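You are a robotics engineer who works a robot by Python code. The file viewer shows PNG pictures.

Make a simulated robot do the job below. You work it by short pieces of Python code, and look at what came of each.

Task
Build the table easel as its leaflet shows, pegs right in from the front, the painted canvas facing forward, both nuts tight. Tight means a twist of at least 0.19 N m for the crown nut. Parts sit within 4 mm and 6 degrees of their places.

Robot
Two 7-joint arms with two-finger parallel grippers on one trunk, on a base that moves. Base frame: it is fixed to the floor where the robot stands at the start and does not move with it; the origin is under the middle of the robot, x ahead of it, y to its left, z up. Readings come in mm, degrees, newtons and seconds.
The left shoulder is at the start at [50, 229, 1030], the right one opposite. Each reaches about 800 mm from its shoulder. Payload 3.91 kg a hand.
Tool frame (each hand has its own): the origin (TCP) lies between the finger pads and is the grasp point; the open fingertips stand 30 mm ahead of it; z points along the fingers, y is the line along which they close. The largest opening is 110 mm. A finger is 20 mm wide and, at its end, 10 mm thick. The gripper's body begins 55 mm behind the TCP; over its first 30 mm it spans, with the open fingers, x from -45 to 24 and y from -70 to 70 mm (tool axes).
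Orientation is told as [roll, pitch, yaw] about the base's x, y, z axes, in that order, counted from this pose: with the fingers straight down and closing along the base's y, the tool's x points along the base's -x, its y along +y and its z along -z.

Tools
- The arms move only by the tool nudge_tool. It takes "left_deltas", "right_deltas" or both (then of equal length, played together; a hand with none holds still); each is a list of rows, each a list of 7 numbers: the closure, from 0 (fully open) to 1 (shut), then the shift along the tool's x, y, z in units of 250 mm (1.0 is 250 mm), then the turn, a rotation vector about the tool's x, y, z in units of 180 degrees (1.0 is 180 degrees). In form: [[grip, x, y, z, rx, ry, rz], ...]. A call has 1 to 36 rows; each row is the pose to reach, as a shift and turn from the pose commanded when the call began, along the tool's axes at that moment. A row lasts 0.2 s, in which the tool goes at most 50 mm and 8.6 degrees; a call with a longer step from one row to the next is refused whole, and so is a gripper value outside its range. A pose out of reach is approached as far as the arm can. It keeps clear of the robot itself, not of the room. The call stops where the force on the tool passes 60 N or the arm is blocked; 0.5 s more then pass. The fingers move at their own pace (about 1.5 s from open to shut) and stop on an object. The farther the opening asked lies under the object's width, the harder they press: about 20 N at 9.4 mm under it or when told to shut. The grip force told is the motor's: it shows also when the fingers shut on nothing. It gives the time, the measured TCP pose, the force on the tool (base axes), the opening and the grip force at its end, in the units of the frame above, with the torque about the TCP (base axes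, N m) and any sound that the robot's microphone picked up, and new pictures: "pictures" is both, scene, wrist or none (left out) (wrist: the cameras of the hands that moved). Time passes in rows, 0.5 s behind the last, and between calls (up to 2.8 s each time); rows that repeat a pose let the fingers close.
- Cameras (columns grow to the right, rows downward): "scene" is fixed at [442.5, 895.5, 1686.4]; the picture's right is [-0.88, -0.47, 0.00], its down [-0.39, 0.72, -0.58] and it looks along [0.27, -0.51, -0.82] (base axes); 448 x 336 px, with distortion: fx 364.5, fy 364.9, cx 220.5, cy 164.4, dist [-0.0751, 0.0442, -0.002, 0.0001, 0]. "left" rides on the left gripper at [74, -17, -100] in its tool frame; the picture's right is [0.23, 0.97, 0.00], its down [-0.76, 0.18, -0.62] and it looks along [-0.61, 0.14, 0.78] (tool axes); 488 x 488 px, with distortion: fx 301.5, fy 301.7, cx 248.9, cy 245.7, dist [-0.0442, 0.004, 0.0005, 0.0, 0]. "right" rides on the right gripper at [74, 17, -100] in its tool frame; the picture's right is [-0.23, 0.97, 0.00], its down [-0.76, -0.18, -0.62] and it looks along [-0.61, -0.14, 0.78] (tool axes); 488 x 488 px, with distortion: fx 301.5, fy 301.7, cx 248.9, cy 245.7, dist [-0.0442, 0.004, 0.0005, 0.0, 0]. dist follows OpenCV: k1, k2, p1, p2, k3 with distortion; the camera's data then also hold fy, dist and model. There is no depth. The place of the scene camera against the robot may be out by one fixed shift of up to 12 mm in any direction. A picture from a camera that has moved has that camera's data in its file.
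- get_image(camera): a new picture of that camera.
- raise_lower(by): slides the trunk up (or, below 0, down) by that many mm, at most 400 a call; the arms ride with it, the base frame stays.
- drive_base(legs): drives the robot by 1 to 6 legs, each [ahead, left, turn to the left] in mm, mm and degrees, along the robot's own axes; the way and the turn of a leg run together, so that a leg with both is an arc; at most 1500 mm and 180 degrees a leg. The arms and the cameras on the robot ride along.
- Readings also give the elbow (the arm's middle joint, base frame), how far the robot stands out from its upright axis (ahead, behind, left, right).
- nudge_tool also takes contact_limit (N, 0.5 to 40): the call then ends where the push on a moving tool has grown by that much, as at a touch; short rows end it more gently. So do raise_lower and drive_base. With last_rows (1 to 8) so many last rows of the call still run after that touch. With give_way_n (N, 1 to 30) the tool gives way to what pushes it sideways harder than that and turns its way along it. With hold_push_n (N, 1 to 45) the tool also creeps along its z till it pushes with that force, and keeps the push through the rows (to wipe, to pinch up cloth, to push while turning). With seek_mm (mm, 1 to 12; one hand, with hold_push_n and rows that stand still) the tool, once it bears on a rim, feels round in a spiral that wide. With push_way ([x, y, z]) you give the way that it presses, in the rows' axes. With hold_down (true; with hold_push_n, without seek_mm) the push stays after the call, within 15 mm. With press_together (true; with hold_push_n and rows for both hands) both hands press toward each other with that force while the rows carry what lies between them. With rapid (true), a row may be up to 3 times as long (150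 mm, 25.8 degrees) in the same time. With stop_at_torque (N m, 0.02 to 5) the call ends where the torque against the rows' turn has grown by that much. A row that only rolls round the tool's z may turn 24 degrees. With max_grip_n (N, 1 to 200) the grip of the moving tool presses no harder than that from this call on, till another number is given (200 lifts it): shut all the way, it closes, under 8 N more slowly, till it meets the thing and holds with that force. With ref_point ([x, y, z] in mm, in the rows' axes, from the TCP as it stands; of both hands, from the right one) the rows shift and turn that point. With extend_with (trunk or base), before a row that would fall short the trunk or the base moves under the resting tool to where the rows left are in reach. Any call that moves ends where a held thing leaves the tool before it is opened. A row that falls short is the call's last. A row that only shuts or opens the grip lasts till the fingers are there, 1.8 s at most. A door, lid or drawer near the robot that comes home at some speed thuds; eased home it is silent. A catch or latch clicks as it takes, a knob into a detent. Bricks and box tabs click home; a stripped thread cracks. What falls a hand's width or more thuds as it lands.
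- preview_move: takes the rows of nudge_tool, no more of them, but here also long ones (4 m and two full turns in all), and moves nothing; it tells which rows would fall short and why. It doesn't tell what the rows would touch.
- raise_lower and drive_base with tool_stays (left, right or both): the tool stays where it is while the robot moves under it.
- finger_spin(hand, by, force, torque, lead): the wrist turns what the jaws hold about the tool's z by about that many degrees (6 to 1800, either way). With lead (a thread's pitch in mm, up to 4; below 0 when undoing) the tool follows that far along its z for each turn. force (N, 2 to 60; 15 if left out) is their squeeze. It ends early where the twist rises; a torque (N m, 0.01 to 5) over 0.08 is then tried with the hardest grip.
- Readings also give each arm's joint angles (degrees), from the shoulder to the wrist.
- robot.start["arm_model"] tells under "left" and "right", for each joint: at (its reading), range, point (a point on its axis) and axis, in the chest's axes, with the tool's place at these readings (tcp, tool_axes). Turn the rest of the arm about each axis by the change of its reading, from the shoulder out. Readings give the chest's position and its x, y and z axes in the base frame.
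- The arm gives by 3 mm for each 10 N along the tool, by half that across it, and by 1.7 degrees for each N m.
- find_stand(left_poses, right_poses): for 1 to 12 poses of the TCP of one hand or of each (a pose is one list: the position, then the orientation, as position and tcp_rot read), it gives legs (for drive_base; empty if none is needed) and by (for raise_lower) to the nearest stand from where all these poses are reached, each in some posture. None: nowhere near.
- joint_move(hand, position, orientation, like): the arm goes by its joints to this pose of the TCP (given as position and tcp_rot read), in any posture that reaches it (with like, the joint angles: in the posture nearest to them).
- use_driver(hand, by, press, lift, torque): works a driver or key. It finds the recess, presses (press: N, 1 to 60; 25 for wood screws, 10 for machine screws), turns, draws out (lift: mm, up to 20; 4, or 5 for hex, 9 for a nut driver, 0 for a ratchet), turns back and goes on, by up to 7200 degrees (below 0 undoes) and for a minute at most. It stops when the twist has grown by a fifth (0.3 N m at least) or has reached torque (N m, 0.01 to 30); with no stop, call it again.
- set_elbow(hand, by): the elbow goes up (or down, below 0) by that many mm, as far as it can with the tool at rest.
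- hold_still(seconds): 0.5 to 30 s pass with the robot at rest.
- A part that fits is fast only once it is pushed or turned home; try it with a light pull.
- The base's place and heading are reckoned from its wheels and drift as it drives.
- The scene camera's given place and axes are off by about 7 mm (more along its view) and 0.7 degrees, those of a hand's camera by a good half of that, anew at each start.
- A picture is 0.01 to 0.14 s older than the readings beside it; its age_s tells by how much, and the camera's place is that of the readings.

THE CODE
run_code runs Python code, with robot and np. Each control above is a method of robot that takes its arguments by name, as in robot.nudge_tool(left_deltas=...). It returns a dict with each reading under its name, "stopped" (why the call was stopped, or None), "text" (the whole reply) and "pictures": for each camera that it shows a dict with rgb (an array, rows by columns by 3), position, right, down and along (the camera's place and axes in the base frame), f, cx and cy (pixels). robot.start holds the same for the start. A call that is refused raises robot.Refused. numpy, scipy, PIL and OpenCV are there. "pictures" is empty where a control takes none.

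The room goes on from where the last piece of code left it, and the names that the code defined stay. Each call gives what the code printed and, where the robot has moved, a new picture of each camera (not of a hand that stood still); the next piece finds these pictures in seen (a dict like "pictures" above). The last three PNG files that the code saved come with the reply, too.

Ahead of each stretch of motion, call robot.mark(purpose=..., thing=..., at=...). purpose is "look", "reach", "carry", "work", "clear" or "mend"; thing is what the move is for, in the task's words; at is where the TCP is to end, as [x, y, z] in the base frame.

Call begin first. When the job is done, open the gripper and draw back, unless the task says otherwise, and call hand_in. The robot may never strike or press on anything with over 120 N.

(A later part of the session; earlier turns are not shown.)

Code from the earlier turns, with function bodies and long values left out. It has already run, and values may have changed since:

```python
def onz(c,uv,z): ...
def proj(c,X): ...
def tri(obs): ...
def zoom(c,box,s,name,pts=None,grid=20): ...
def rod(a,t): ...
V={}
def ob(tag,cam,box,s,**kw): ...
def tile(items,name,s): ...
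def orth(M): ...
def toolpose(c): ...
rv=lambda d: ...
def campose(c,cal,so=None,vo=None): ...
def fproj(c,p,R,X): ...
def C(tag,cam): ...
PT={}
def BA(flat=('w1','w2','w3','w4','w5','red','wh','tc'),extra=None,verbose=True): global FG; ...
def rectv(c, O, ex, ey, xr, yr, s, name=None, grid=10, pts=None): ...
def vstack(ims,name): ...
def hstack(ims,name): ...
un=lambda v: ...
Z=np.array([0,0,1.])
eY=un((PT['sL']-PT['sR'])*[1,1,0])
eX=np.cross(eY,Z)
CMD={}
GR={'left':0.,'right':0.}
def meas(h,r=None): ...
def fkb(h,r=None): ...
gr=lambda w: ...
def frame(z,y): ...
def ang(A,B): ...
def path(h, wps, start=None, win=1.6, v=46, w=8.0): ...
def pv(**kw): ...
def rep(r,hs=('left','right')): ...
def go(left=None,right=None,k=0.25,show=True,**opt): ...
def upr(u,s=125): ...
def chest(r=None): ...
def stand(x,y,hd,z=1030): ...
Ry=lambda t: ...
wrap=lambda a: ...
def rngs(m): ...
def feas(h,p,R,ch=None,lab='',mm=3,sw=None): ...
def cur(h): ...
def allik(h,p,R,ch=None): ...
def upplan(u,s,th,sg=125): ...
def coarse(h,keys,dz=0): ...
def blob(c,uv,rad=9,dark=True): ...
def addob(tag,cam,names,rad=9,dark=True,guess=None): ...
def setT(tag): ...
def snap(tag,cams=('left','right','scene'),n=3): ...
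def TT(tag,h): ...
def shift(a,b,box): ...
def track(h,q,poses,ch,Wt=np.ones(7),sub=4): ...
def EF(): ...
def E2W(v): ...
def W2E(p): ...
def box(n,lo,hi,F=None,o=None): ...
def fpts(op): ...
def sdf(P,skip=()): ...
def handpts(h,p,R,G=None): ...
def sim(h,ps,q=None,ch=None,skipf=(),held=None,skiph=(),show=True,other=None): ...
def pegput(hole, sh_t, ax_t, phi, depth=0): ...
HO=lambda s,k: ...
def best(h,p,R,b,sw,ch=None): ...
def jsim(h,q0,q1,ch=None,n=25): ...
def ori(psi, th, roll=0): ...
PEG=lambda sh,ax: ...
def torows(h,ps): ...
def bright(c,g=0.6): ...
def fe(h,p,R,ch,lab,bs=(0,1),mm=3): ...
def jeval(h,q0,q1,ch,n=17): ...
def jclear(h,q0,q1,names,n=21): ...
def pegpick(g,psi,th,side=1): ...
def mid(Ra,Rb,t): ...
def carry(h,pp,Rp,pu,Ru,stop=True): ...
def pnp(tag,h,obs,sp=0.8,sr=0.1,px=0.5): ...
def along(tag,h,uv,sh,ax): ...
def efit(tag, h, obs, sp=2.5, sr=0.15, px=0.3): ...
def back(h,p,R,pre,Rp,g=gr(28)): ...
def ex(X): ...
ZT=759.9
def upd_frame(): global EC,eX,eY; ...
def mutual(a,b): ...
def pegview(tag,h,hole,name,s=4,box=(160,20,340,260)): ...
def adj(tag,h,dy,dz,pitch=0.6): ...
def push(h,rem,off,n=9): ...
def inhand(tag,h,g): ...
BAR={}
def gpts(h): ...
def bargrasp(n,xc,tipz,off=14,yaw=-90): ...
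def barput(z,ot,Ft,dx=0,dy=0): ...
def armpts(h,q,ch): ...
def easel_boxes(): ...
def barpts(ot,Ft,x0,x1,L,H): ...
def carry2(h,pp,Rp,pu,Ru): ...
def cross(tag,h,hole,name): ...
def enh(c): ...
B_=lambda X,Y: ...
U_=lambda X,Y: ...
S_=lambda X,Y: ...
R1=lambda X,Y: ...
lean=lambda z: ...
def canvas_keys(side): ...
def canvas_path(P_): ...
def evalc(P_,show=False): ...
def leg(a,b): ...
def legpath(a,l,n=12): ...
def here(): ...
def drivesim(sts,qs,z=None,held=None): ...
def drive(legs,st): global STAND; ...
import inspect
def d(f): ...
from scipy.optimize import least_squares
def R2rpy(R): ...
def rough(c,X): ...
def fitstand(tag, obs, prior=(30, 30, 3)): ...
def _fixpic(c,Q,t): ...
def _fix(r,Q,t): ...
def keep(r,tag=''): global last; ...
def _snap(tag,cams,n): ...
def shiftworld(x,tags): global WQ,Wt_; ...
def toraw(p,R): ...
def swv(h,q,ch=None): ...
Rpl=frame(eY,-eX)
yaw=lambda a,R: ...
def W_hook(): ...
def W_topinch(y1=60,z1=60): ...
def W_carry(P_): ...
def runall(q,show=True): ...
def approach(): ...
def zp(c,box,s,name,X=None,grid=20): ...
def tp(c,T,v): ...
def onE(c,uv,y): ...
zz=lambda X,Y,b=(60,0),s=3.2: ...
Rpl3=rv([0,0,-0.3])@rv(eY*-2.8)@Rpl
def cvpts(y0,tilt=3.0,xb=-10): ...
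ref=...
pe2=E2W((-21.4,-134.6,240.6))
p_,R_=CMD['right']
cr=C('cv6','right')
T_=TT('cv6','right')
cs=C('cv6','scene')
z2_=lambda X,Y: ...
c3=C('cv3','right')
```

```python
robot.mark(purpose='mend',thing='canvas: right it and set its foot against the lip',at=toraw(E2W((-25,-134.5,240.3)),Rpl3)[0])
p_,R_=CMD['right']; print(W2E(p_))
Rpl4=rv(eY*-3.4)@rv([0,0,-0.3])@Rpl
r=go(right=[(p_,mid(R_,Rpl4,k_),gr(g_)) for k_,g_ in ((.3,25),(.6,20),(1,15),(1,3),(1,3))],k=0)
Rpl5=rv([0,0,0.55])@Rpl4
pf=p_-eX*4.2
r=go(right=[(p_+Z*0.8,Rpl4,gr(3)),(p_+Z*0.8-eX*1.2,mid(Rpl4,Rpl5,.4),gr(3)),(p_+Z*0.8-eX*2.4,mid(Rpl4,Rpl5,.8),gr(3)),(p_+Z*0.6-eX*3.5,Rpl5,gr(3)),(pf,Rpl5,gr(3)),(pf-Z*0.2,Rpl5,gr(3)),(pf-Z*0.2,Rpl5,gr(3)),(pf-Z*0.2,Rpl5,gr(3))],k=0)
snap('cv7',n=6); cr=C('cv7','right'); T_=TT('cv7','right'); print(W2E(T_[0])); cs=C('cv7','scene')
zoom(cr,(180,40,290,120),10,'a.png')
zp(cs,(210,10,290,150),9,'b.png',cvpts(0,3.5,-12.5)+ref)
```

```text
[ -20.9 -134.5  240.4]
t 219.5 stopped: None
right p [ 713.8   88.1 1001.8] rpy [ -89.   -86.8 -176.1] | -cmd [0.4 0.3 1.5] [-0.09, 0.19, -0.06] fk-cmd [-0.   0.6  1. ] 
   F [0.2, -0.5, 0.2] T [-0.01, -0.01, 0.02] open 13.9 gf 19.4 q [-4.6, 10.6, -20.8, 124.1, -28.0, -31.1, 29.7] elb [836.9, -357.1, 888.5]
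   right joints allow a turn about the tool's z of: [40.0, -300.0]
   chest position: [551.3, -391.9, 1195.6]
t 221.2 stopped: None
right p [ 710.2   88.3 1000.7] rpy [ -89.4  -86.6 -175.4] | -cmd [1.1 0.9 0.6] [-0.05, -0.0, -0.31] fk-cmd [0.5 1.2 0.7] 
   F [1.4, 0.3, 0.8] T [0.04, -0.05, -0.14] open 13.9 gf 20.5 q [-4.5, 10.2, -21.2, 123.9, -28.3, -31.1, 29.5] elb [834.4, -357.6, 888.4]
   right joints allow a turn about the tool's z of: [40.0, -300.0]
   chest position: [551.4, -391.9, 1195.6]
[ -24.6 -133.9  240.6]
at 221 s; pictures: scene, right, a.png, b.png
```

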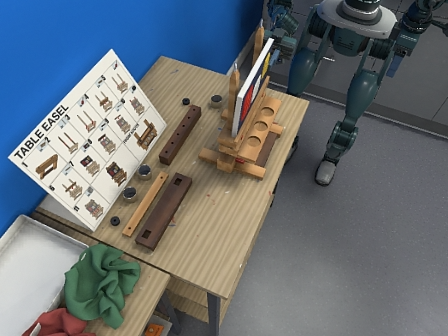

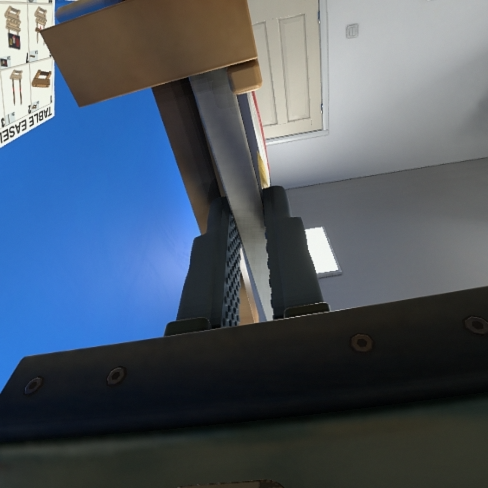

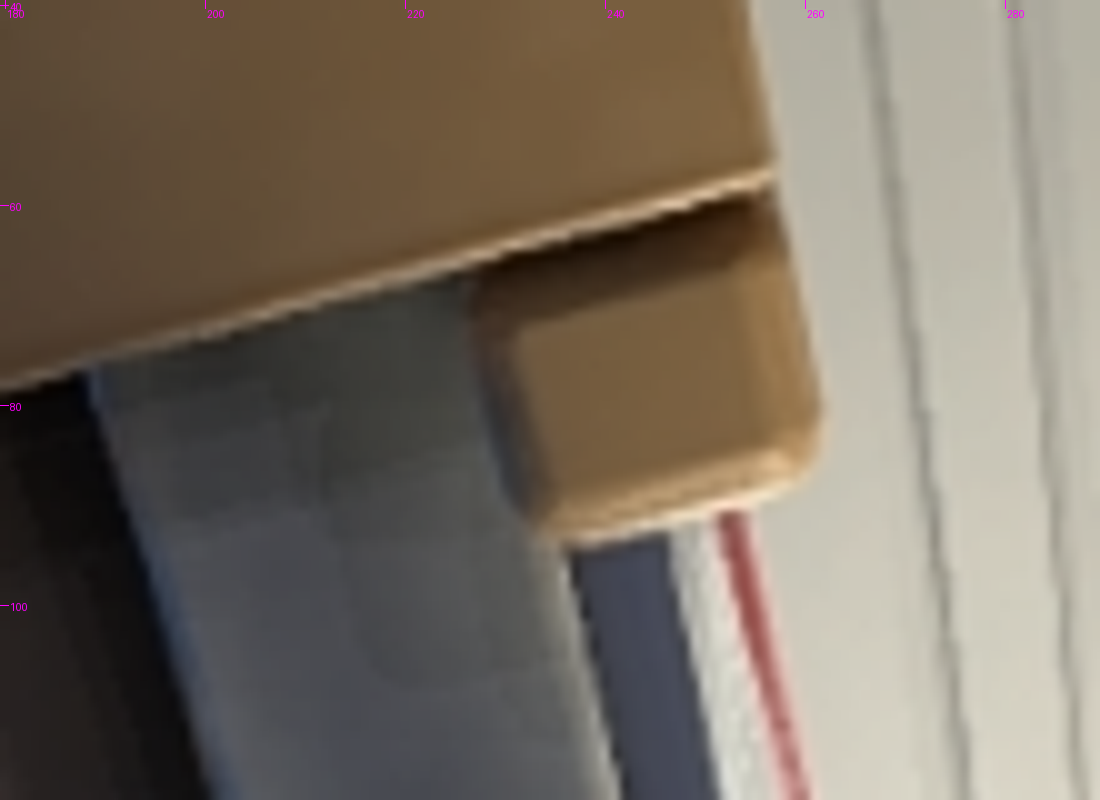

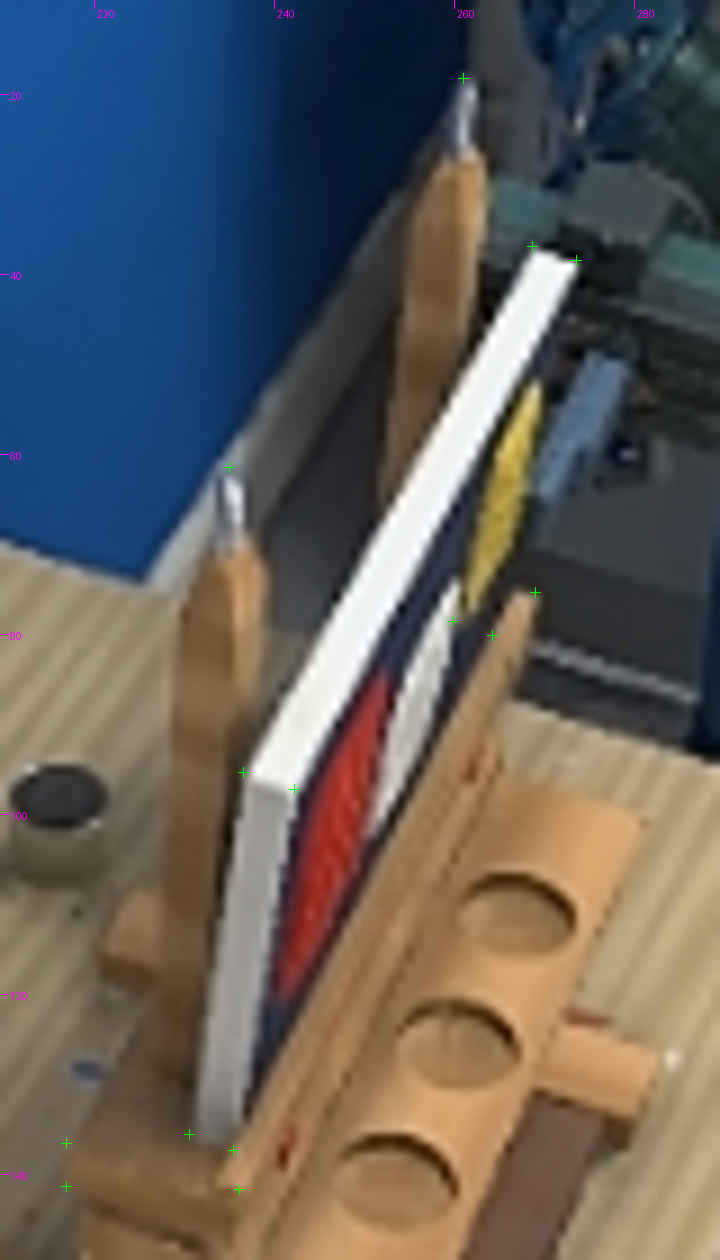

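```python
print('back',onE(cr,(188.3,77),-120),onE(cr,(200.5,118),-120),'front',onE(cr,(236.5,95),-120),onE(cr,(241.5,119),-120),'lip',onE(cr,(226,70),-138),onE(cr,(229.5,88),-138))
p_,R_=CMD['right']
robot.mark(purpose='clear',thing='canvas',at=toraw(p_-eY*40,R_)[0])
r=go(right=[(p_+eX*0.3,R_,gr(g_)) for g_ in (10,14,18,22,26,26,26)],k=0)
snap('cv8',n=6); cr=C('cv8','right'); T_=TT('cv8','right'); print(W2E(T_[0])); cs=C('cv8','scene')
zp(cr,(60,0,400,340),3.2,'a.png')
zp(cs,(210,10,290,150),9,'b.png',cvpts(0,3.5,-12.5)+ref)
```

```text
back [ -14.3 -120.   177.6] [ -14.8 -120.   190.9] front [ -28.8 -120.   185.8] [ -29.  -120.   193.8] lip [ -28.3 -138.   175.5] [ -28.4 -138.   180.1]
t 223.0 stopped: None
right p [ 708.5   88.1 1001.2] rpy [ -89.8  -86.5 -174.7] | -cmd [-1.   0.7  1.1] [-0.02, -0.1, -0.01] fk-cmd [-0.1  1.  -0.1] 
   F [0.2, 0.3, -0.1] T [0.01, 0.0, 0.01] open 25.3 gf 0.1 q [-4.6, 10.3, -21.2, 123.8, -28.3, -30.8, 29.5] elb [834.4, -357.6, 888.4]
   right joints allow a turn about the tool's z of: [40.0, -300.0]
   chest position: [551.3, -391.9, 1195.6]
[ -24.9 -133.8  240.6]
at 223 s; pictures: scene, right, a.png, b.png
```

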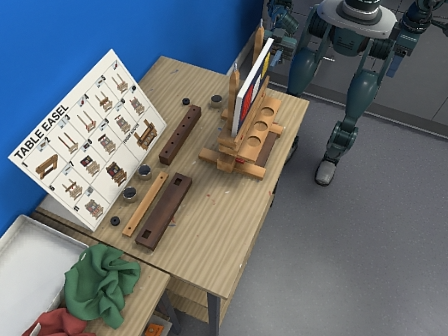

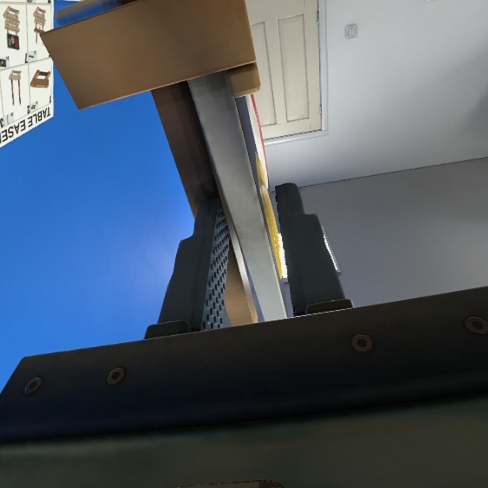

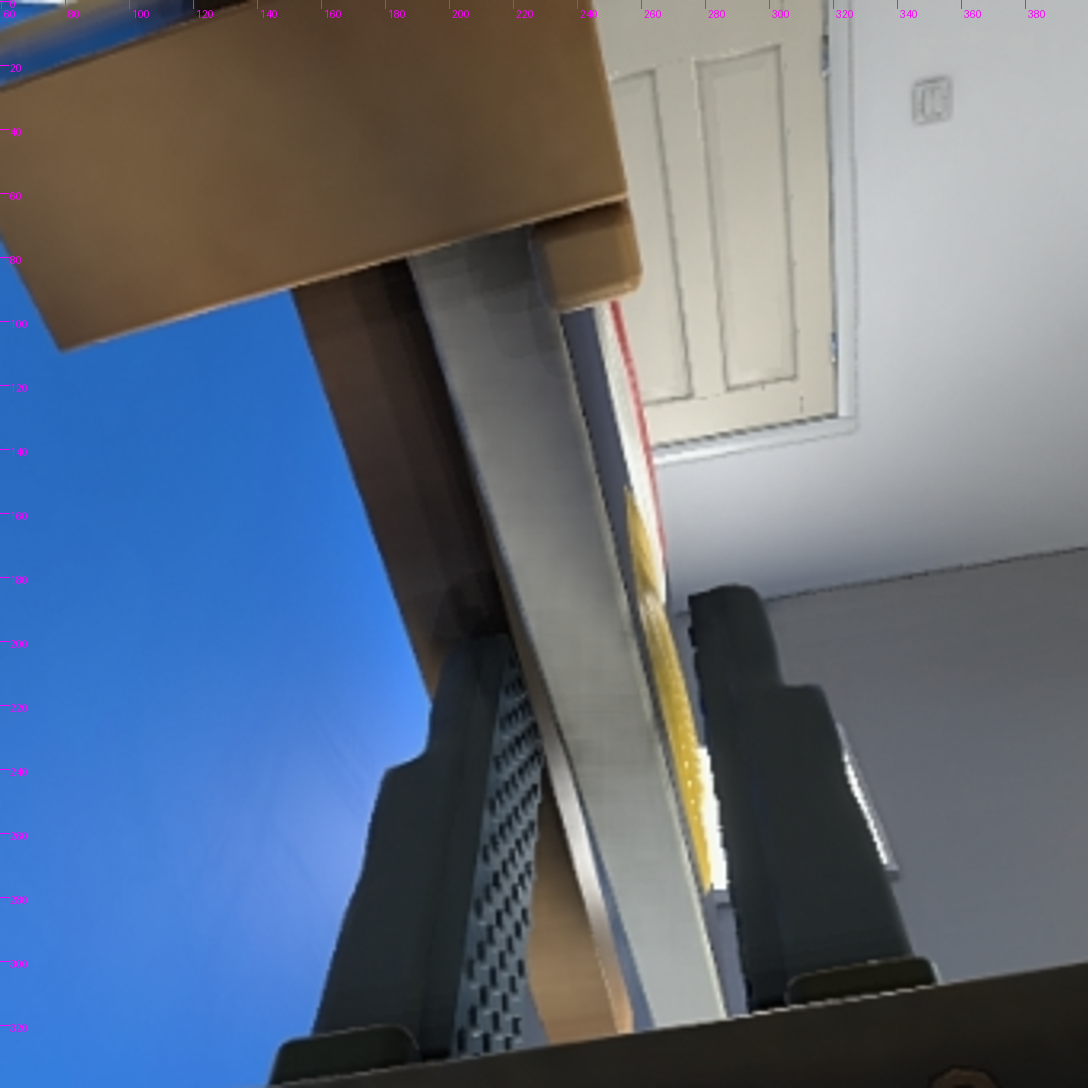

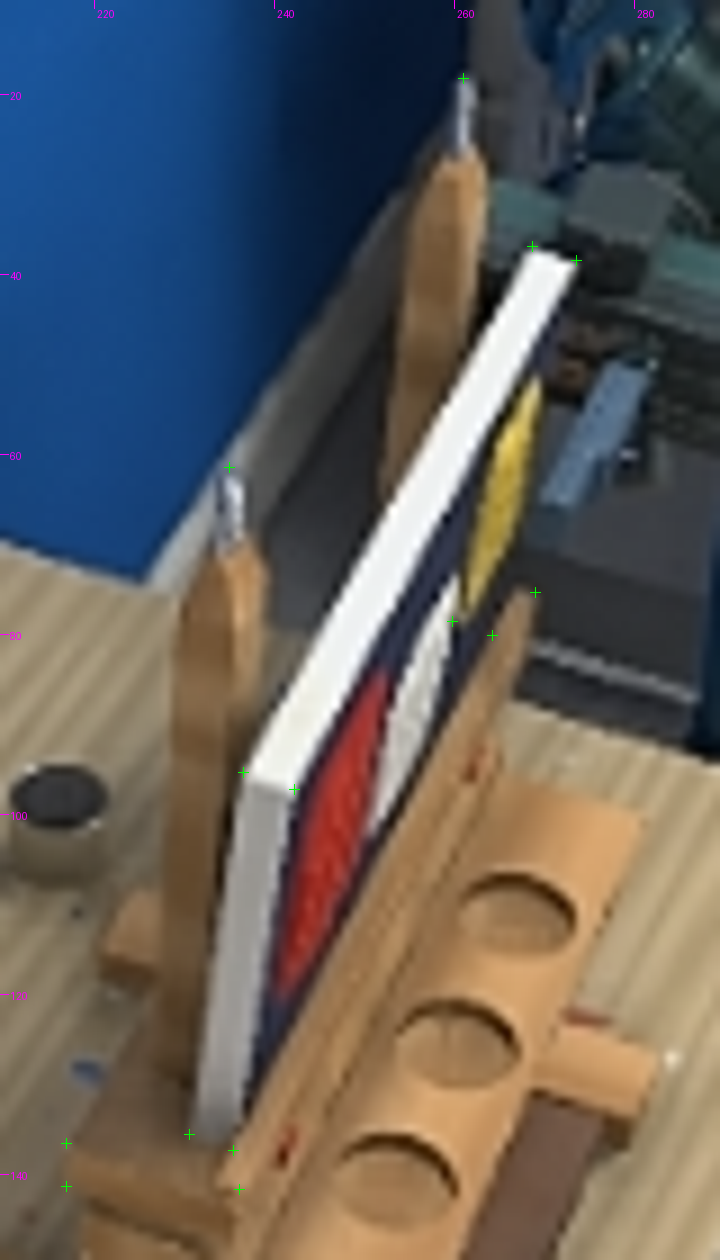

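```python
def edge_u(im,v,u0,u1):
    g=im.astype(float).sum(2)[v-2:v+3].mean(0); dg=np.abs(np.diff(g))[u0:u1]; i=dg.argmax(); w=dg[max(i-2,0):i+3]**2; return u0+0.5+(np.arange(max(i-2,0),max(i-2,0)+len(w))*w).sum()/w.sum()
r=keep(robot.hold_still(seconds=3)); snap('cv9',cams=('right',),n=6)
for t_ in ('cv8','cv9'):
    im=V[t_]['right']['rgb']; print(t_,[round(edge_u(im,v,a_,b_),2) for v,a_,b_ in ((305,255,265),(305,278,288),(120,194,204),(150,166,176),(40,246,256))])
```

```text
cv8 [np.float64(259.37), np.float64(283.56), np.float64(199.37), np.float64(170.42), np.float64(251.92)]
cv9 [np.float64(259.32), np.float64(283.52), np.float64(199.48), np.float64(170.35), np.float64(251.73)]
at 226 s; pictures: scene
```

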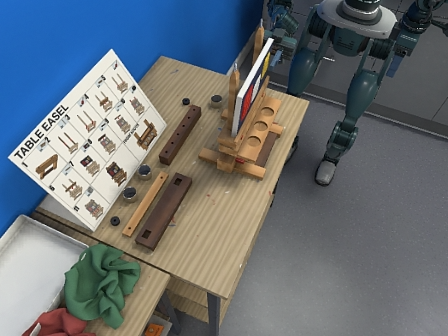

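```python
box('canvas',(-40,-121,176),(-10,121,327))
c0=C('s2b','right')
print('nut1',PT['nut1'],onz(c0,(332.8,113.8),ZT+14))
pn=np.r_[PT['nut1'][:2],ZT+32]
p_,R_=CMD['right']
def tonut(yn=90,k1=0.35,k2=0.8):
    Rn=ori(yn,0)
    return path('right',[(p_-eY*22,R_,GR['right'],0.35),(p_-eY*42+Z*2,R_,GR['right'],0.6),(np.array([820,45,975.]),mid(R_,Rn,k1),gr(40)),(pn+np.array([-25,-25,85]),mid(R_,Rn,k2),gr(48)),(pn+Z*45,Rn,gr(48),0.8)]),Rn
for yn in (70,90):
    a,Rn=tonut(yn); s=sim('right',a[2:],q=sim('right',a[:2],show=False)['q'])
    print(' '.join(str(x.round().astype(int)) for x,e in s['tr'][::2]))
    pv(right=a+path('right',[(pn,Rn)],start=a[-1]))
```

```text
nut1 [961.4 152.8 773.9] [961.5 152.6 773.9]
right 14 rows err 0.0 margin 7 (j4 row 3) arm (174.5, 'upR', 6, 9) hand (69.2, 'ledgeOn', 132, 7) fing (14.8, 'rack', 10, 13) held None qend [44, 25, -15, 55, 28, -97, 14]
[-11  13 -21 131 -28 -33  29] [ -8  21 -16 136 -11 -52  28] [ -2  28  -8 135   7 -70  28] [  7  30  -6 123  20 -82  26] [ 19  30  -7 104  27 -90  23] [ 31  29 -10  82  30 -95  19] [ 42  26 -14  60  29 -97  15]
19 rows: every row is in reach
right 14 rows err 0.0 margin 7 (j4 row 3) arm (161.9, 'wall', 5, 8) hand (75.8, 'ledgeOn', 87, 7) fing (17.9, 'rack', 10, 13) held None qend [47, 30, -26, 55, 39, -94, -1]
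[-11  13 -21 131 -28 -33  29] [ -8  25 -16 136  -9 -51  28] [ -2  35 -10 135  13 -66  26] [  8  40 -10 122  29 -75  22] [ 20  40 -14 103  38 -84  15] [ 33  36 -20  81  41 -90   7] [ 44  31 -25  60  40 -94   0]
19 rows: every row is in reach
at 226 s; pictures: scene
```

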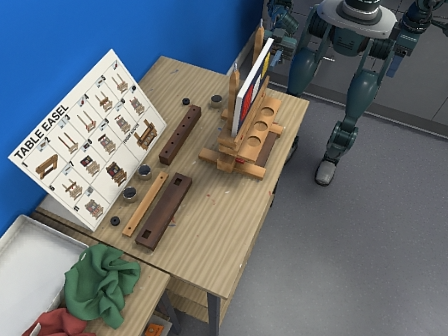

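```python
a,Rn=tonut(90)
robot.mark(purpose='reach',thing='first nut',at=toraw(pn,Rn)[0])
r=go(right=a); snap('n1h'); cr=C('n1h','right')
u=np.ravel(proj(cr,PT['nut1'])); print(u)
zp(cr,(int(u[0])-60,int(u[1])-60,int(u[0])+60,int(u[1])+60),8,'a.png',[PT['nut1']])
zp(C('n1h','scene'),(210,10,290,150),9,'b.png',cvpts(0,3.5,-12.5)+ref)
```

```text
t 229.8 stopped: None
right p [961.7 153.7 837.4] rpy [ 0.1  0.1 89.9] | -cmd [0.3 0.8 0.5] [-0.1, 0.1, -0.1] fk-cmd [0.4 0.1 0.5] 
   F [0.6, -0.4, 0.0] T [0.0, -0.01, 0.03] open 47.7 gf 0.0 q [46.8, 30.2, -26.7, 55.1, 39.6, -94.0, -0.7] elb [942.2, -147.3, 1025.6]
   right joints allow a turn about the tool's z of: [210.0, -180.0]
   chest position: [551.4, -392.0, 1195.7]
[250.5 177.9]
at 230 s; pictures: scene, right, a.png, b.png
```

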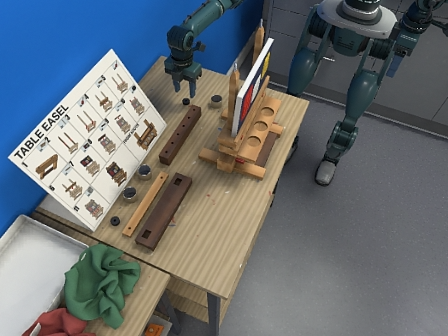

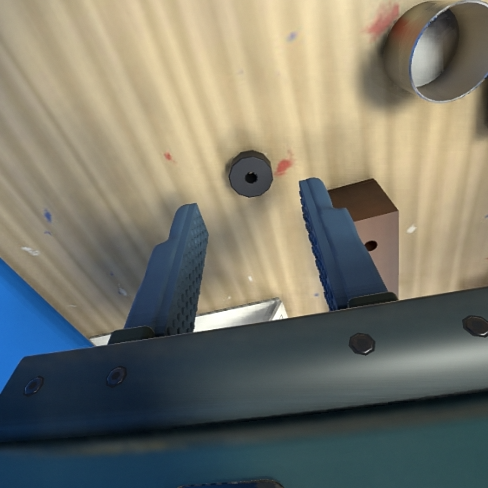

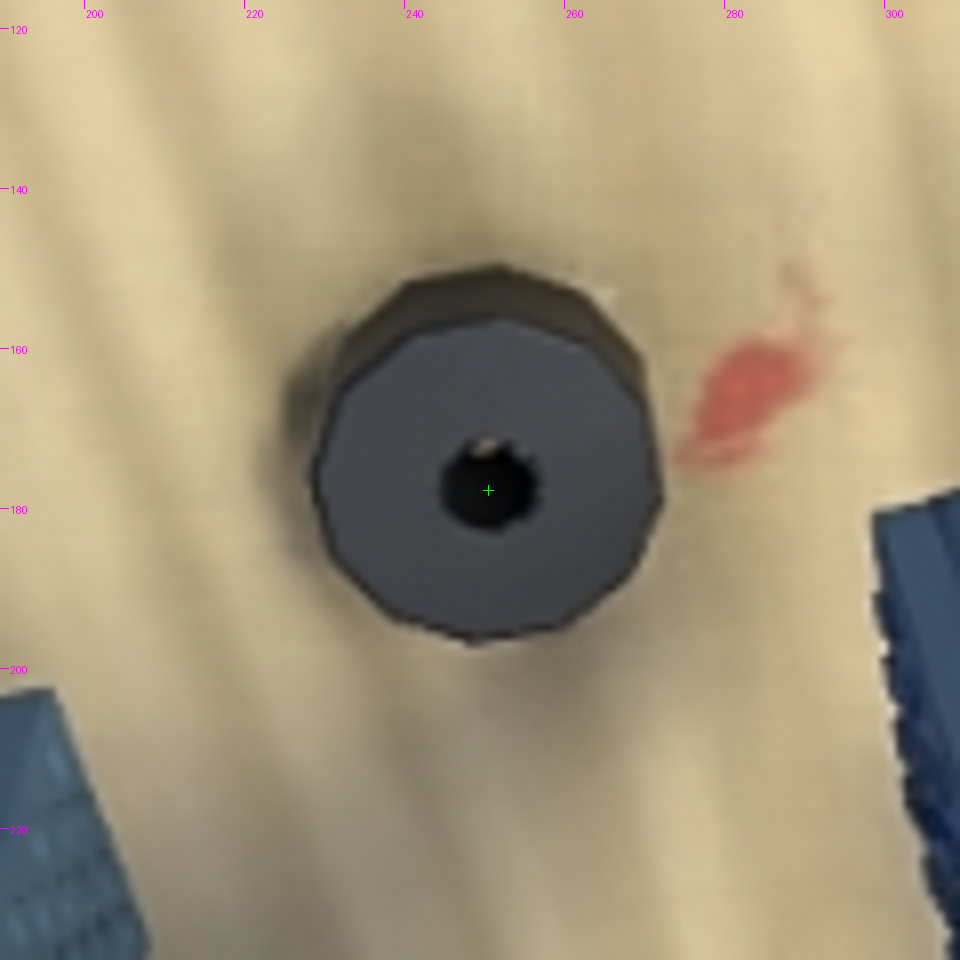

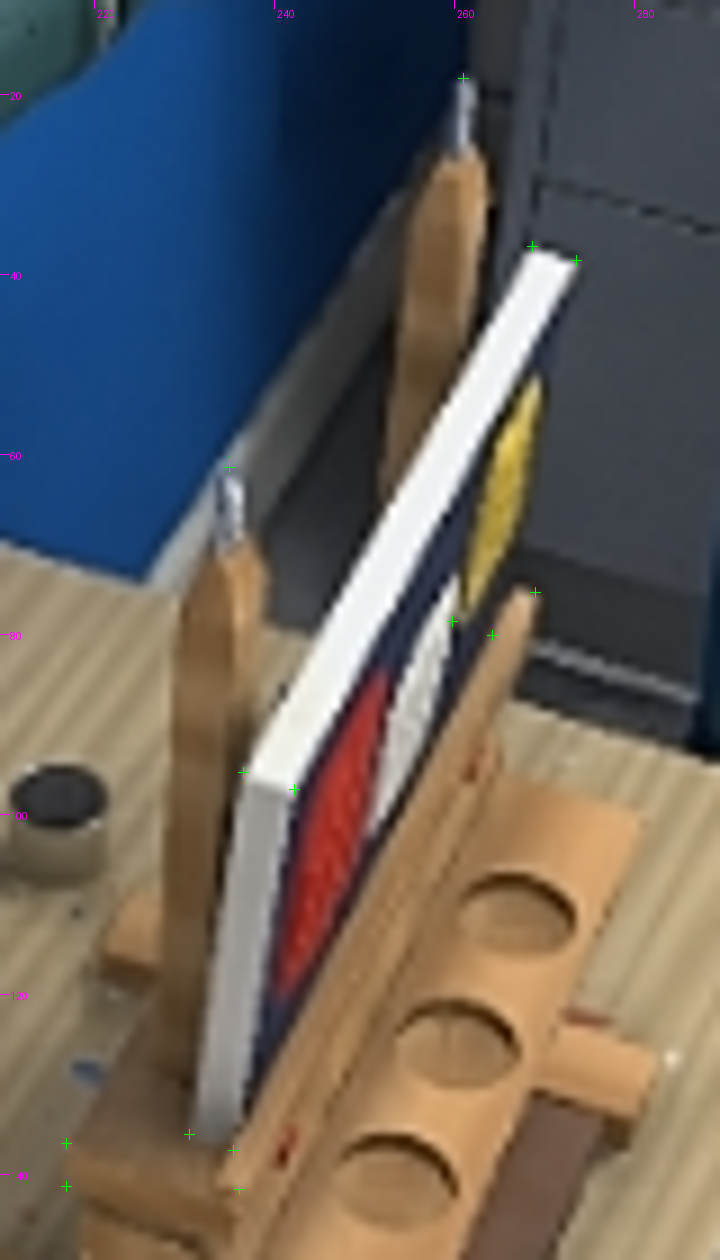

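```python
b0=(int(u[0])-60,int(u[1])-60); z8=lambda X,Y:zz(X,Y,b0,8)
top=[(310,478),(340,400),(410,340),(503,316),(588,345),(647,410),(665,495),(632,577),(563,630),(472,645),(388,622),(328,555)]
bot=[(408,283),(500,262),(585,292),(641,355)]
P_=np.array([onz(cr,z8(*t_),ZT+14) for t_ in top]); c_=P_.mean(0); print(c_,np.linalg.norm(P_-c_,axis=1).round(1),(np.degrees(np.arctan2(*(P_-c_)[:,1::-1].T))%30).round(0))
for tb,tt in zip(bot,top[2:6]):
    Xb=onz(cr,z8(*tb),ZT); print('bottom vertex',Xb.round(1),[ (h_,np.linalg.norm(onz(cr,z8(*tt),ZT+h_)[:2]-Xb[:2]).round(1)) for h_ in (12,13,14,15,16)])
print(tri([(cr,z8(489,487)),(c0,(332.8,113.8))]))
zp(cr,(368,0,488,120),8,'a.png'); zp(c0,(200,145,280,225),12,'b.png')
```

```text
[961.4 152.6 773.9] [12.7 12.4 12.4 12.9 12.8 12.7 12.9 12.9 12.9 12.9 13.1 12.8] [13. 14. 12. 12. 14. 14. 14. 13. 13. 12. 12. 11.]
bottom vertex [964.7 141.7 759.9] [(12, np.float64(0.6)), (13, np.float64(0.9)), (14, np.float64(1.3)), (15, np.float64(1.7)), (16, np.float64(2.2))]
bottom vertex [957.7 141.7 759.9] [(12, np.float64(0.6)), (13, np.float64(1.0)), (14, np.float64(1.4)), (15, np.float64(1.8)), (16, np.float64(2.2))]
bottom vertex [952.1 145.4 759.9] [(12, np.float64(0.9)), (13, np.float64(1.3)), (14, np.float64(1.7)), (15, np.float64(2.1)), (16, np.float64(2.5))]
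bottom vertex [949.  151.2 759.9] [(12, np.float64(0.9)), (13, np.float64(1.4)), (14, np.float64(1.8)), (15, np.float64(2.3)), (16, np.float64(2.7))]
(array([961.1, 151.9, 775.4]), [0.0, 0.0])
at 230 s; pictures: a.png, b.png
```

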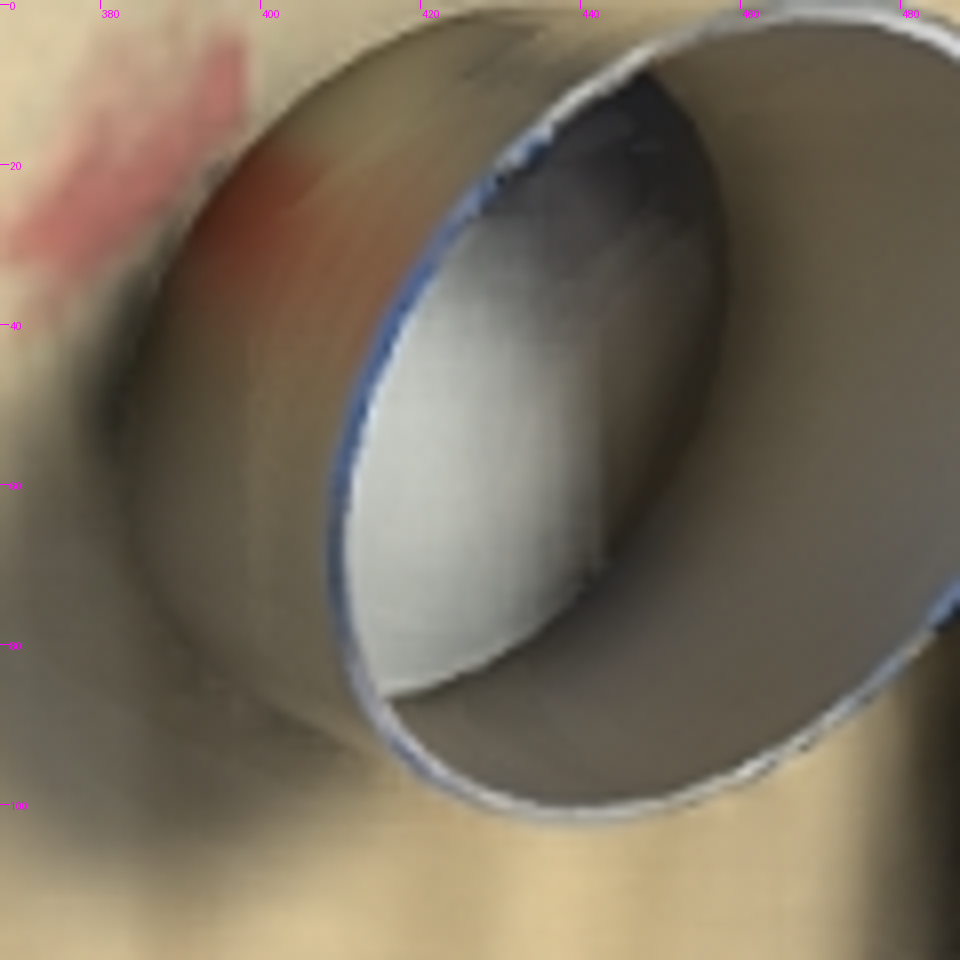

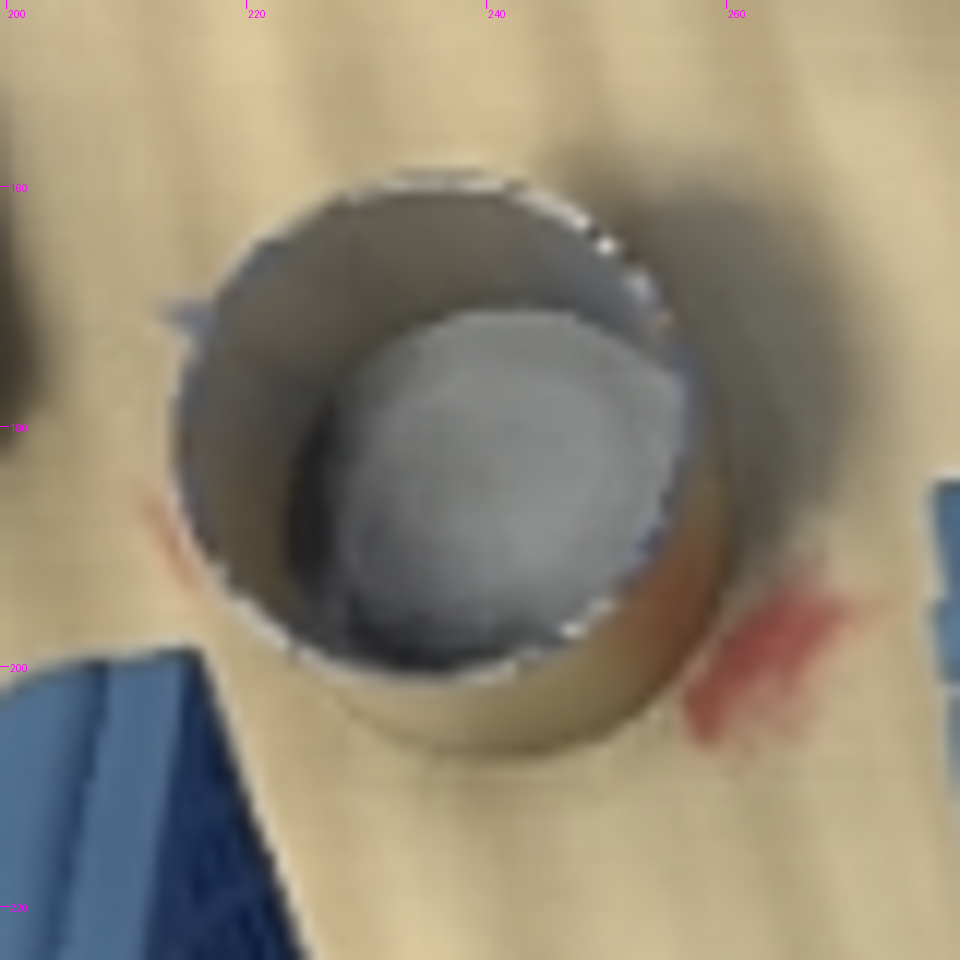

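```python
def cupfit(views,x0,fix=None):
    def f(x):
        r=[]
        for c,rim,botp in views:
            for uv in rim: r.append(np.linalg.norm(onz(c,uv,ZT+x[3])[:2]-x[:2])-x[2])
            for uv in botp: r.append(np.linalg.norm(onz(c,uv,ZT)[:2]-x[:2])-x[4])
        if fix is not None: r+=list(3*(x[2:]-fix))
        return np.array(r)
    s=least_squares(f,x0); print('cup',s.x.round(1),'rms',np.sqrt(np.mean(s.fun**2)).round(2)); return s.x
A1=lambda L:[zz(X,Y,(368,0),8) for X,Y in L]; A2=lambda L:[zz(X,Y,(200,145),12) for X,Y in L]
cupA=cupfit([(cr,A1([(326,545),(355,390),(440,222),(540,122),(650,35),(830,-2),(365,705),(450,795),(570,827),(700,805),(850,712),(950,620)]),A1([(500,8),(400,35),(280,120),(190,225),(140,350),(122,470)])),
 (c0,A2([(170,440),(208,305),(310,205),(440,170),(580,205),(668,305),(703,410),(660,560),(560,652),(420,692),(290,655),(200,560)]),A2([(400,742),(510,762),(620,728),(700,650),(738,550)]))],[872,108,18,35,18])
Rn=ori(88,0); pn=np.array([961.4,153.3,ZT+31.3])
r=go(right=path('right',[(pn+Z*12,Rn,gr(38),0.5),(pn,Rn,gr(34),0.2)]),show=True)
r=go(right=[(CMD['right'][0],Rn,1.0)]); snap('n1g'); cr=C('n1g','right')
zp(cr,(190,150,310,270),8,'a.png')
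```

```text
cup [864.8 109.3  19.1  32.   18.4] rms 0.27
t 231.3 stopped: None
right p [961.2 152.4 791.5] rpy [ 0.   0.2 87.7] | -cmd [-0.2 -0.9  0.3] [-0.2, 0.01, -0.3] fk-cmd [-0.2 -0.6  0.4] 
   F [0.6, -0.9, 0.6] T [-0.01, 0.01, -0.02] open 34.4 gf 0.0 q [46.0, 27.4, -27.2, 47.2, 38.0, -87.0, -1.3] elb [931.3, -143.5, 1015.4]
   right joints allow a turn about the tool's z of: [190.0, -180.0]
   chest position: [551.4, -392.0, 1195.7]
t 232.0 stopped: None
right p [961.  152.5 791.5] rpy [ 0.   0.2 87.7] | -cmd [-0.3 -0.6  0.2] [-0.2, 0.01, -0.3] fk-cmd [-0.  -0.2  0.5] 
   F [0.6, -0.4, 0.6] T [0.02, 0.02, -0.01] open 24.6 gf 19.7 q [46.0, 27.4, -27.1, 47.2, 38.0, -87.0, -1.3] elb [931.3, -143.5, 1015.4]
   right joints allow a turn about the tool's z of: [190.0, -180.0]
   chest position: [551.4, -391.9, 1195.7]
at 232 s; pictures: scene, right, a.png
```

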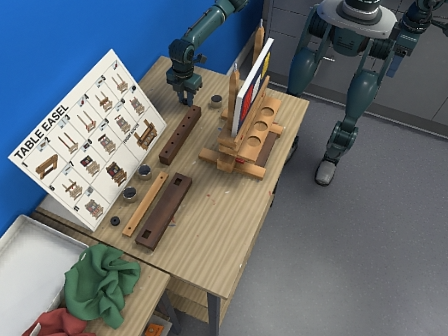

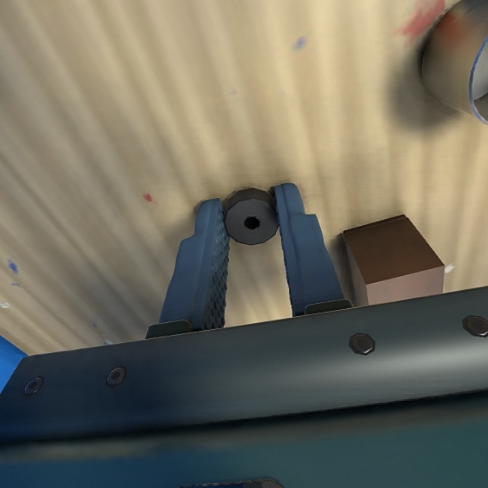

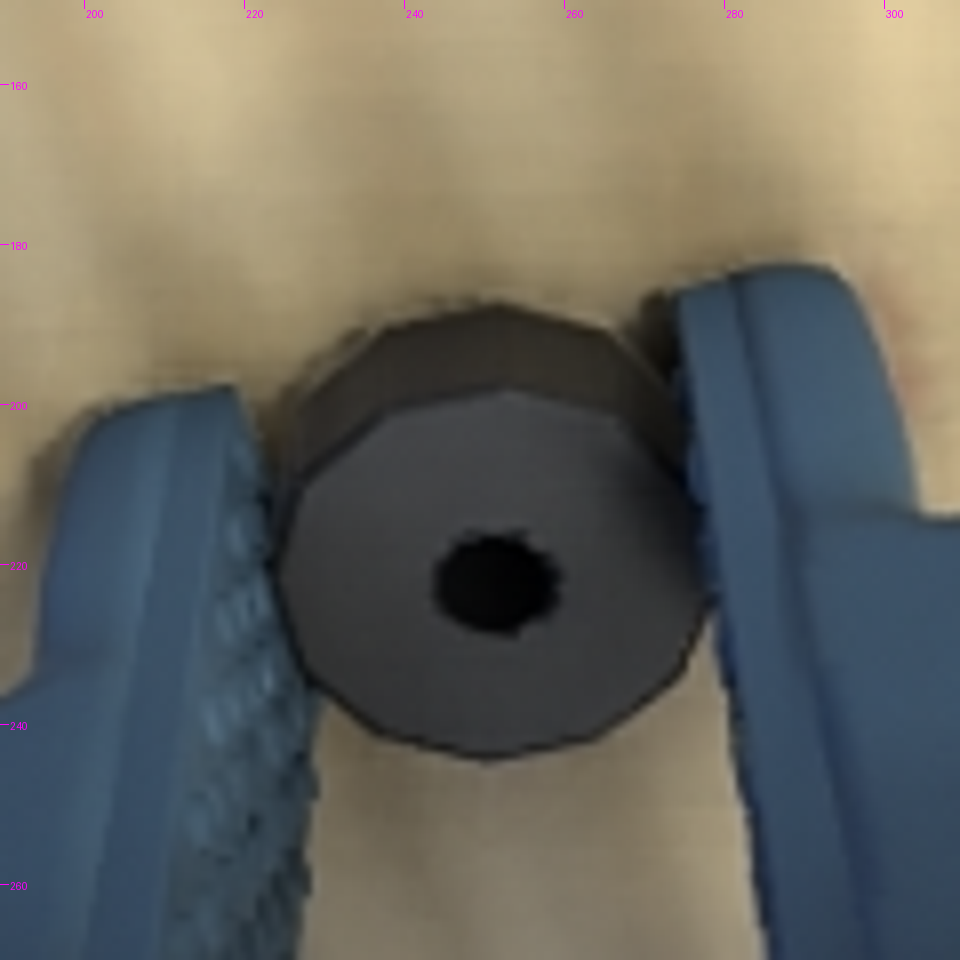

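```python
T_=TT('n1g','right')
for h_ in (11,12,13):
    X=onz(cr,zz(497,584,(190,150),8),ZT+h_); print(h_,(T_[1].T@(X-T_[0])).round(2), 'rim',np.round([np.linalg.norm(onz(cr,zz(*t_,(190,150),8),ZT+h_)-X) for t_ in ((507,390),(493,760),(384,417),(598,738),(276,570))],1))
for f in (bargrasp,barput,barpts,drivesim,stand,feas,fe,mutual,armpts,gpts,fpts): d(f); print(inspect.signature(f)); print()
print(BAR)
```

```text
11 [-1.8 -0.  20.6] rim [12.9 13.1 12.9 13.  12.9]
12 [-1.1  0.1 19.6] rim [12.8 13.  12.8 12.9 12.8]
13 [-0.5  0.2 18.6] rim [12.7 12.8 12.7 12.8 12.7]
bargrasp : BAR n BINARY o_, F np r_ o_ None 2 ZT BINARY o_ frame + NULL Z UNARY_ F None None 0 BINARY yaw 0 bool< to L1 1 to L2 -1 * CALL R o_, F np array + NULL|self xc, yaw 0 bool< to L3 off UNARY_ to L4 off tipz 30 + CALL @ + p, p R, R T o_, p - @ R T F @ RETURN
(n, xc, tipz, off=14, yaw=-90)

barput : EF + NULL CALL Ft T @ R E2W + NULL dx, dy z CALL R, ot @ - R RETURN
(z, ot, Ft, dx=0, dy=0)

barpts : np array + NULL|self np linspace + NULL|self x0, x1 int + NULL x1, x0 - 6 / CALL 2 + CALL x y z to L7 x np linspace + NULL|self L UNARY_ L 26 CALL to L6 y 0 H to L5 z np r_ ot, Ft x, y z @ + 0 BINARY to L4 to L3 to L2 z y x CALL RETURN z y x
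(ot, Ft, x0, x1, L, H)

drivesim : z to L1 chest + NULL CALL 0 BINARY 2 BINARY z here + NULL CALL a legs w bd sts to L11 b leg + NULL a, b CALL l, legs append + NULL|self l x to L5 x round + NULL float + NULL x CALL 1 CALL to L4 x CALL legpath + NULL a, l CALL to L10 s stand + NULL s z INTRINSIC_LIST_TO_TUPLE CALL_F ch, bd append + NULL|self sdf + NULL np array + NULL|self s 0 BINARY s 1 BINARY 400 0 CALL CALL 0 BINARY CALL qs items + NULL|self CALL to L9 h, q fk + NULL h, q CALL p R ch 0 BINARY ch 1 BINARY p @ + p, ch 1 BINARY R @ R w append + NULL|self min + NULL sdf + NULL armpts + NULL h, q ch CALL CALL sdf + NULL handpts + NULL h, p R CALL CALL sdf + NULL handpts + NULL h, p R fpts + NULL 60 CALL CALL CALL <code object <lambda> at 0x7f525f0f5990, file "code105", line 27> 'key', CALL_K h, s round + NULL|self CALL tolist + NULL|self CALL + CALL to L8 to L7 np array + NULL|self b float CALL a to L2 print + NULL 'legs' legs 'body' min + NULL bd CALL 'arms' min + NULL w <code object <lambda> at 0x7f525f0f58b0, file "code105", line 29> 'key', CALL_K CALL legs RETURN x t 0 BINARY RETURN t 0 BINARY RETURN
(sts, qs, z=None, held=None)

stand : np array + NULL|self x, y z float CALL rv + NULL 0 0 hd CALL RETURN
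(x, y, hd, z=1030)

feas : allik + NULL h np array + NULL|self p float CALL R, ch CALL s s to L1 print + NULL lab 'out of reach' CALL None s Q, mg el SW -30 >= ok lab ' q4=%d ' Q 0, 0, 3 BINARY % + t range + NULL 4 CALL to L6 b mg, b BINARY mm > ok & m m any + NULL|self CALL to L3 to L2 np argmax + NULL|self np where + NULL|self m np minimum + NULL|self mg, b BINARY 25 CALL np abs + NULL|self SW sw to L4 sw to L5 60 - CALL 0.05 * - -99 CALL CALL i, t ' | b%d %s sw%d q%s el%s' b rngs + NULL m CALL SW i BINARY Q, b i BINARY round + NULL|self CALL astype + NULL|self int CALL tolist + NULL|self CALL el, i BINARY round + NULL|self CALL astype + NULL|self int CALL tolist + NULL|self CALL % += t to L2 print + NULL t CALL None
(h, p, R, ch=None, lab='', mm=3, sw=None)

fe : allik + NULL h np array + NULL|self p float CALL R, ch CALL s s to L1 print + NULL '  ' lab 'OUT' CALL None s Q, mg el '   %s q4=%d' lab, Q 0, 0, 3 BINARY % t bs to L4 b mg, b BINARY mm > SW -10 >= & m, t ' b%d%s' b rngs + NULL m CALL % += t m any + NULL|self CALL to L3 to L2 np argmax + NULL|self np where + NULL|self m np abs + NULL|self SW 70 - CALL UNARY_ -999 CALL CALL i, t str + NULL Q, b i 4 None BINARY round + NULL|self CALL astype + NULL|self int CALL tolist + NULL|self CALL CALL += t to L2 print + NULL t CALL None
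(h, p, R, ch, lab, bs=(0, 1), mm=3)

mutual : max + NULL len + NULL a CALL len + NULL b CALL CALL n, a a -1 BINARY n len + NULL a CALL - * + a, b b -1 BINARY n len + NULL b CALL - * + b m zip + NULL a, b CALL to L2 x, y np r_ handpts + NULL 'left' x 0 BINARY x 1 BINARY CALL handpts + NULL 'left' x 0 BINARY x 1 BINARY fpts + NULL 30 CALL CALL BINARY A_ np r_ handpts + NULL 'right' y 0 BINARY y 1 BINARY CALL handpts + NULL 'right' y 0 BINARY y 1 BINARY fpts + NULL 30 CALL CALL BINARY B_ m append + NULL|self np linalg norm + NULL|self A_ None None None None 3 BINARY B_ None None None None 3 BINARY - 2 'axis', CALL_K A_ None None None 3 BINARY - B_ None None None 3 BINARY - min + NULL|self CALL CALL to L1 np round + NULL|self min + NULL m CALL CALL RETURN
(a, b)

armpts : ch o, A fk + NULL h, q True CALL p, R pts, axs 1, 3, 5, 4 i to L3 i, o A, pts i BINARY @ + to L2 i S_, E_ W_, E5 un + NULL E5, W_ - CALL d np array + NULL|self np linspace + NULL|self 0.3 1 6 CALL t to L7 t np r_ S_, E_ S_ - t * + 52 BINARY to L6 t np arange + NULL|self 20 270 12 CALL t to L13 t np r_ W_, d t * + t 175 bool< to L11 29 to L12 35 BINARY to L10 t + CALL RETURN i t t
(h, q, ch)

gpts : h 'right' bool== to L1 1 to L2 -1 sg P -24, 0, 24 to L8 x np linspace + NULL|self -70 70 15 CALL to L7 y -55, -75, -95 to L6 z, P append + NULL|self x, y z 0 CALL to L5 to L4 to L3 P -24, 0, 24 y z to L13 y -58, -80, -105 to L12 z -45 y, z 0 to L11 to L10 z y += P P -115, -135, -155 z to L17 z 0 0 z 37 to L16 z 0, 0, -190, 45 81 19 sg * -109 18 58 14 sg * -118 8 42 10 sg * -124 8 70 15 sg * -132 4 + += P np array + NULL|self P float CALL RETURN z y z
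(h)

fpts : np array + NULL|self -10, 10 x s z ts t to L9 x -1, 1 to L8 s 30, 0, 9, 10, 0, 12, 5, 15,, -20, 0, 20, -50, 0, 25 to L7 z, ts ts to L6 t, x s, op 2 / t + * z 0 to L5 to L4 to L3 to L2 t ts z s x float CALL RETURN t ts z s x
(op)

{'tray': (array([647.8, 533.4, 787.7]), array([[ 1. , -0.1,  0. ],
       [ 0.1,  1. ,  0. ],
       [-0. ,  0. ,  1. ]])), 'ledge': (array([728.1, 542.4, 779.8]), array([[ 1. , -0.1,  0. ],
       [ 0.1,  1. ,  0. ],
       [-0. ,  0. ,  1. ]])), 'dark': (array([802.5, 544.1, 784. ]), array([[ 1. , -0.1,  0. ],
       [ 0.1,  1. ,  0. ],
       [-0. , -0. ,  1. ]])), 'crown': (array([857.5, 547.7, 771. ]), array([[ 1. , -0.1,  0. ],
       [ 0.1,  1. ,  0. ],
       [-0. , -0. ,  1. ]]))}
at 232 s; pictures: none, as the robot has not moved
```

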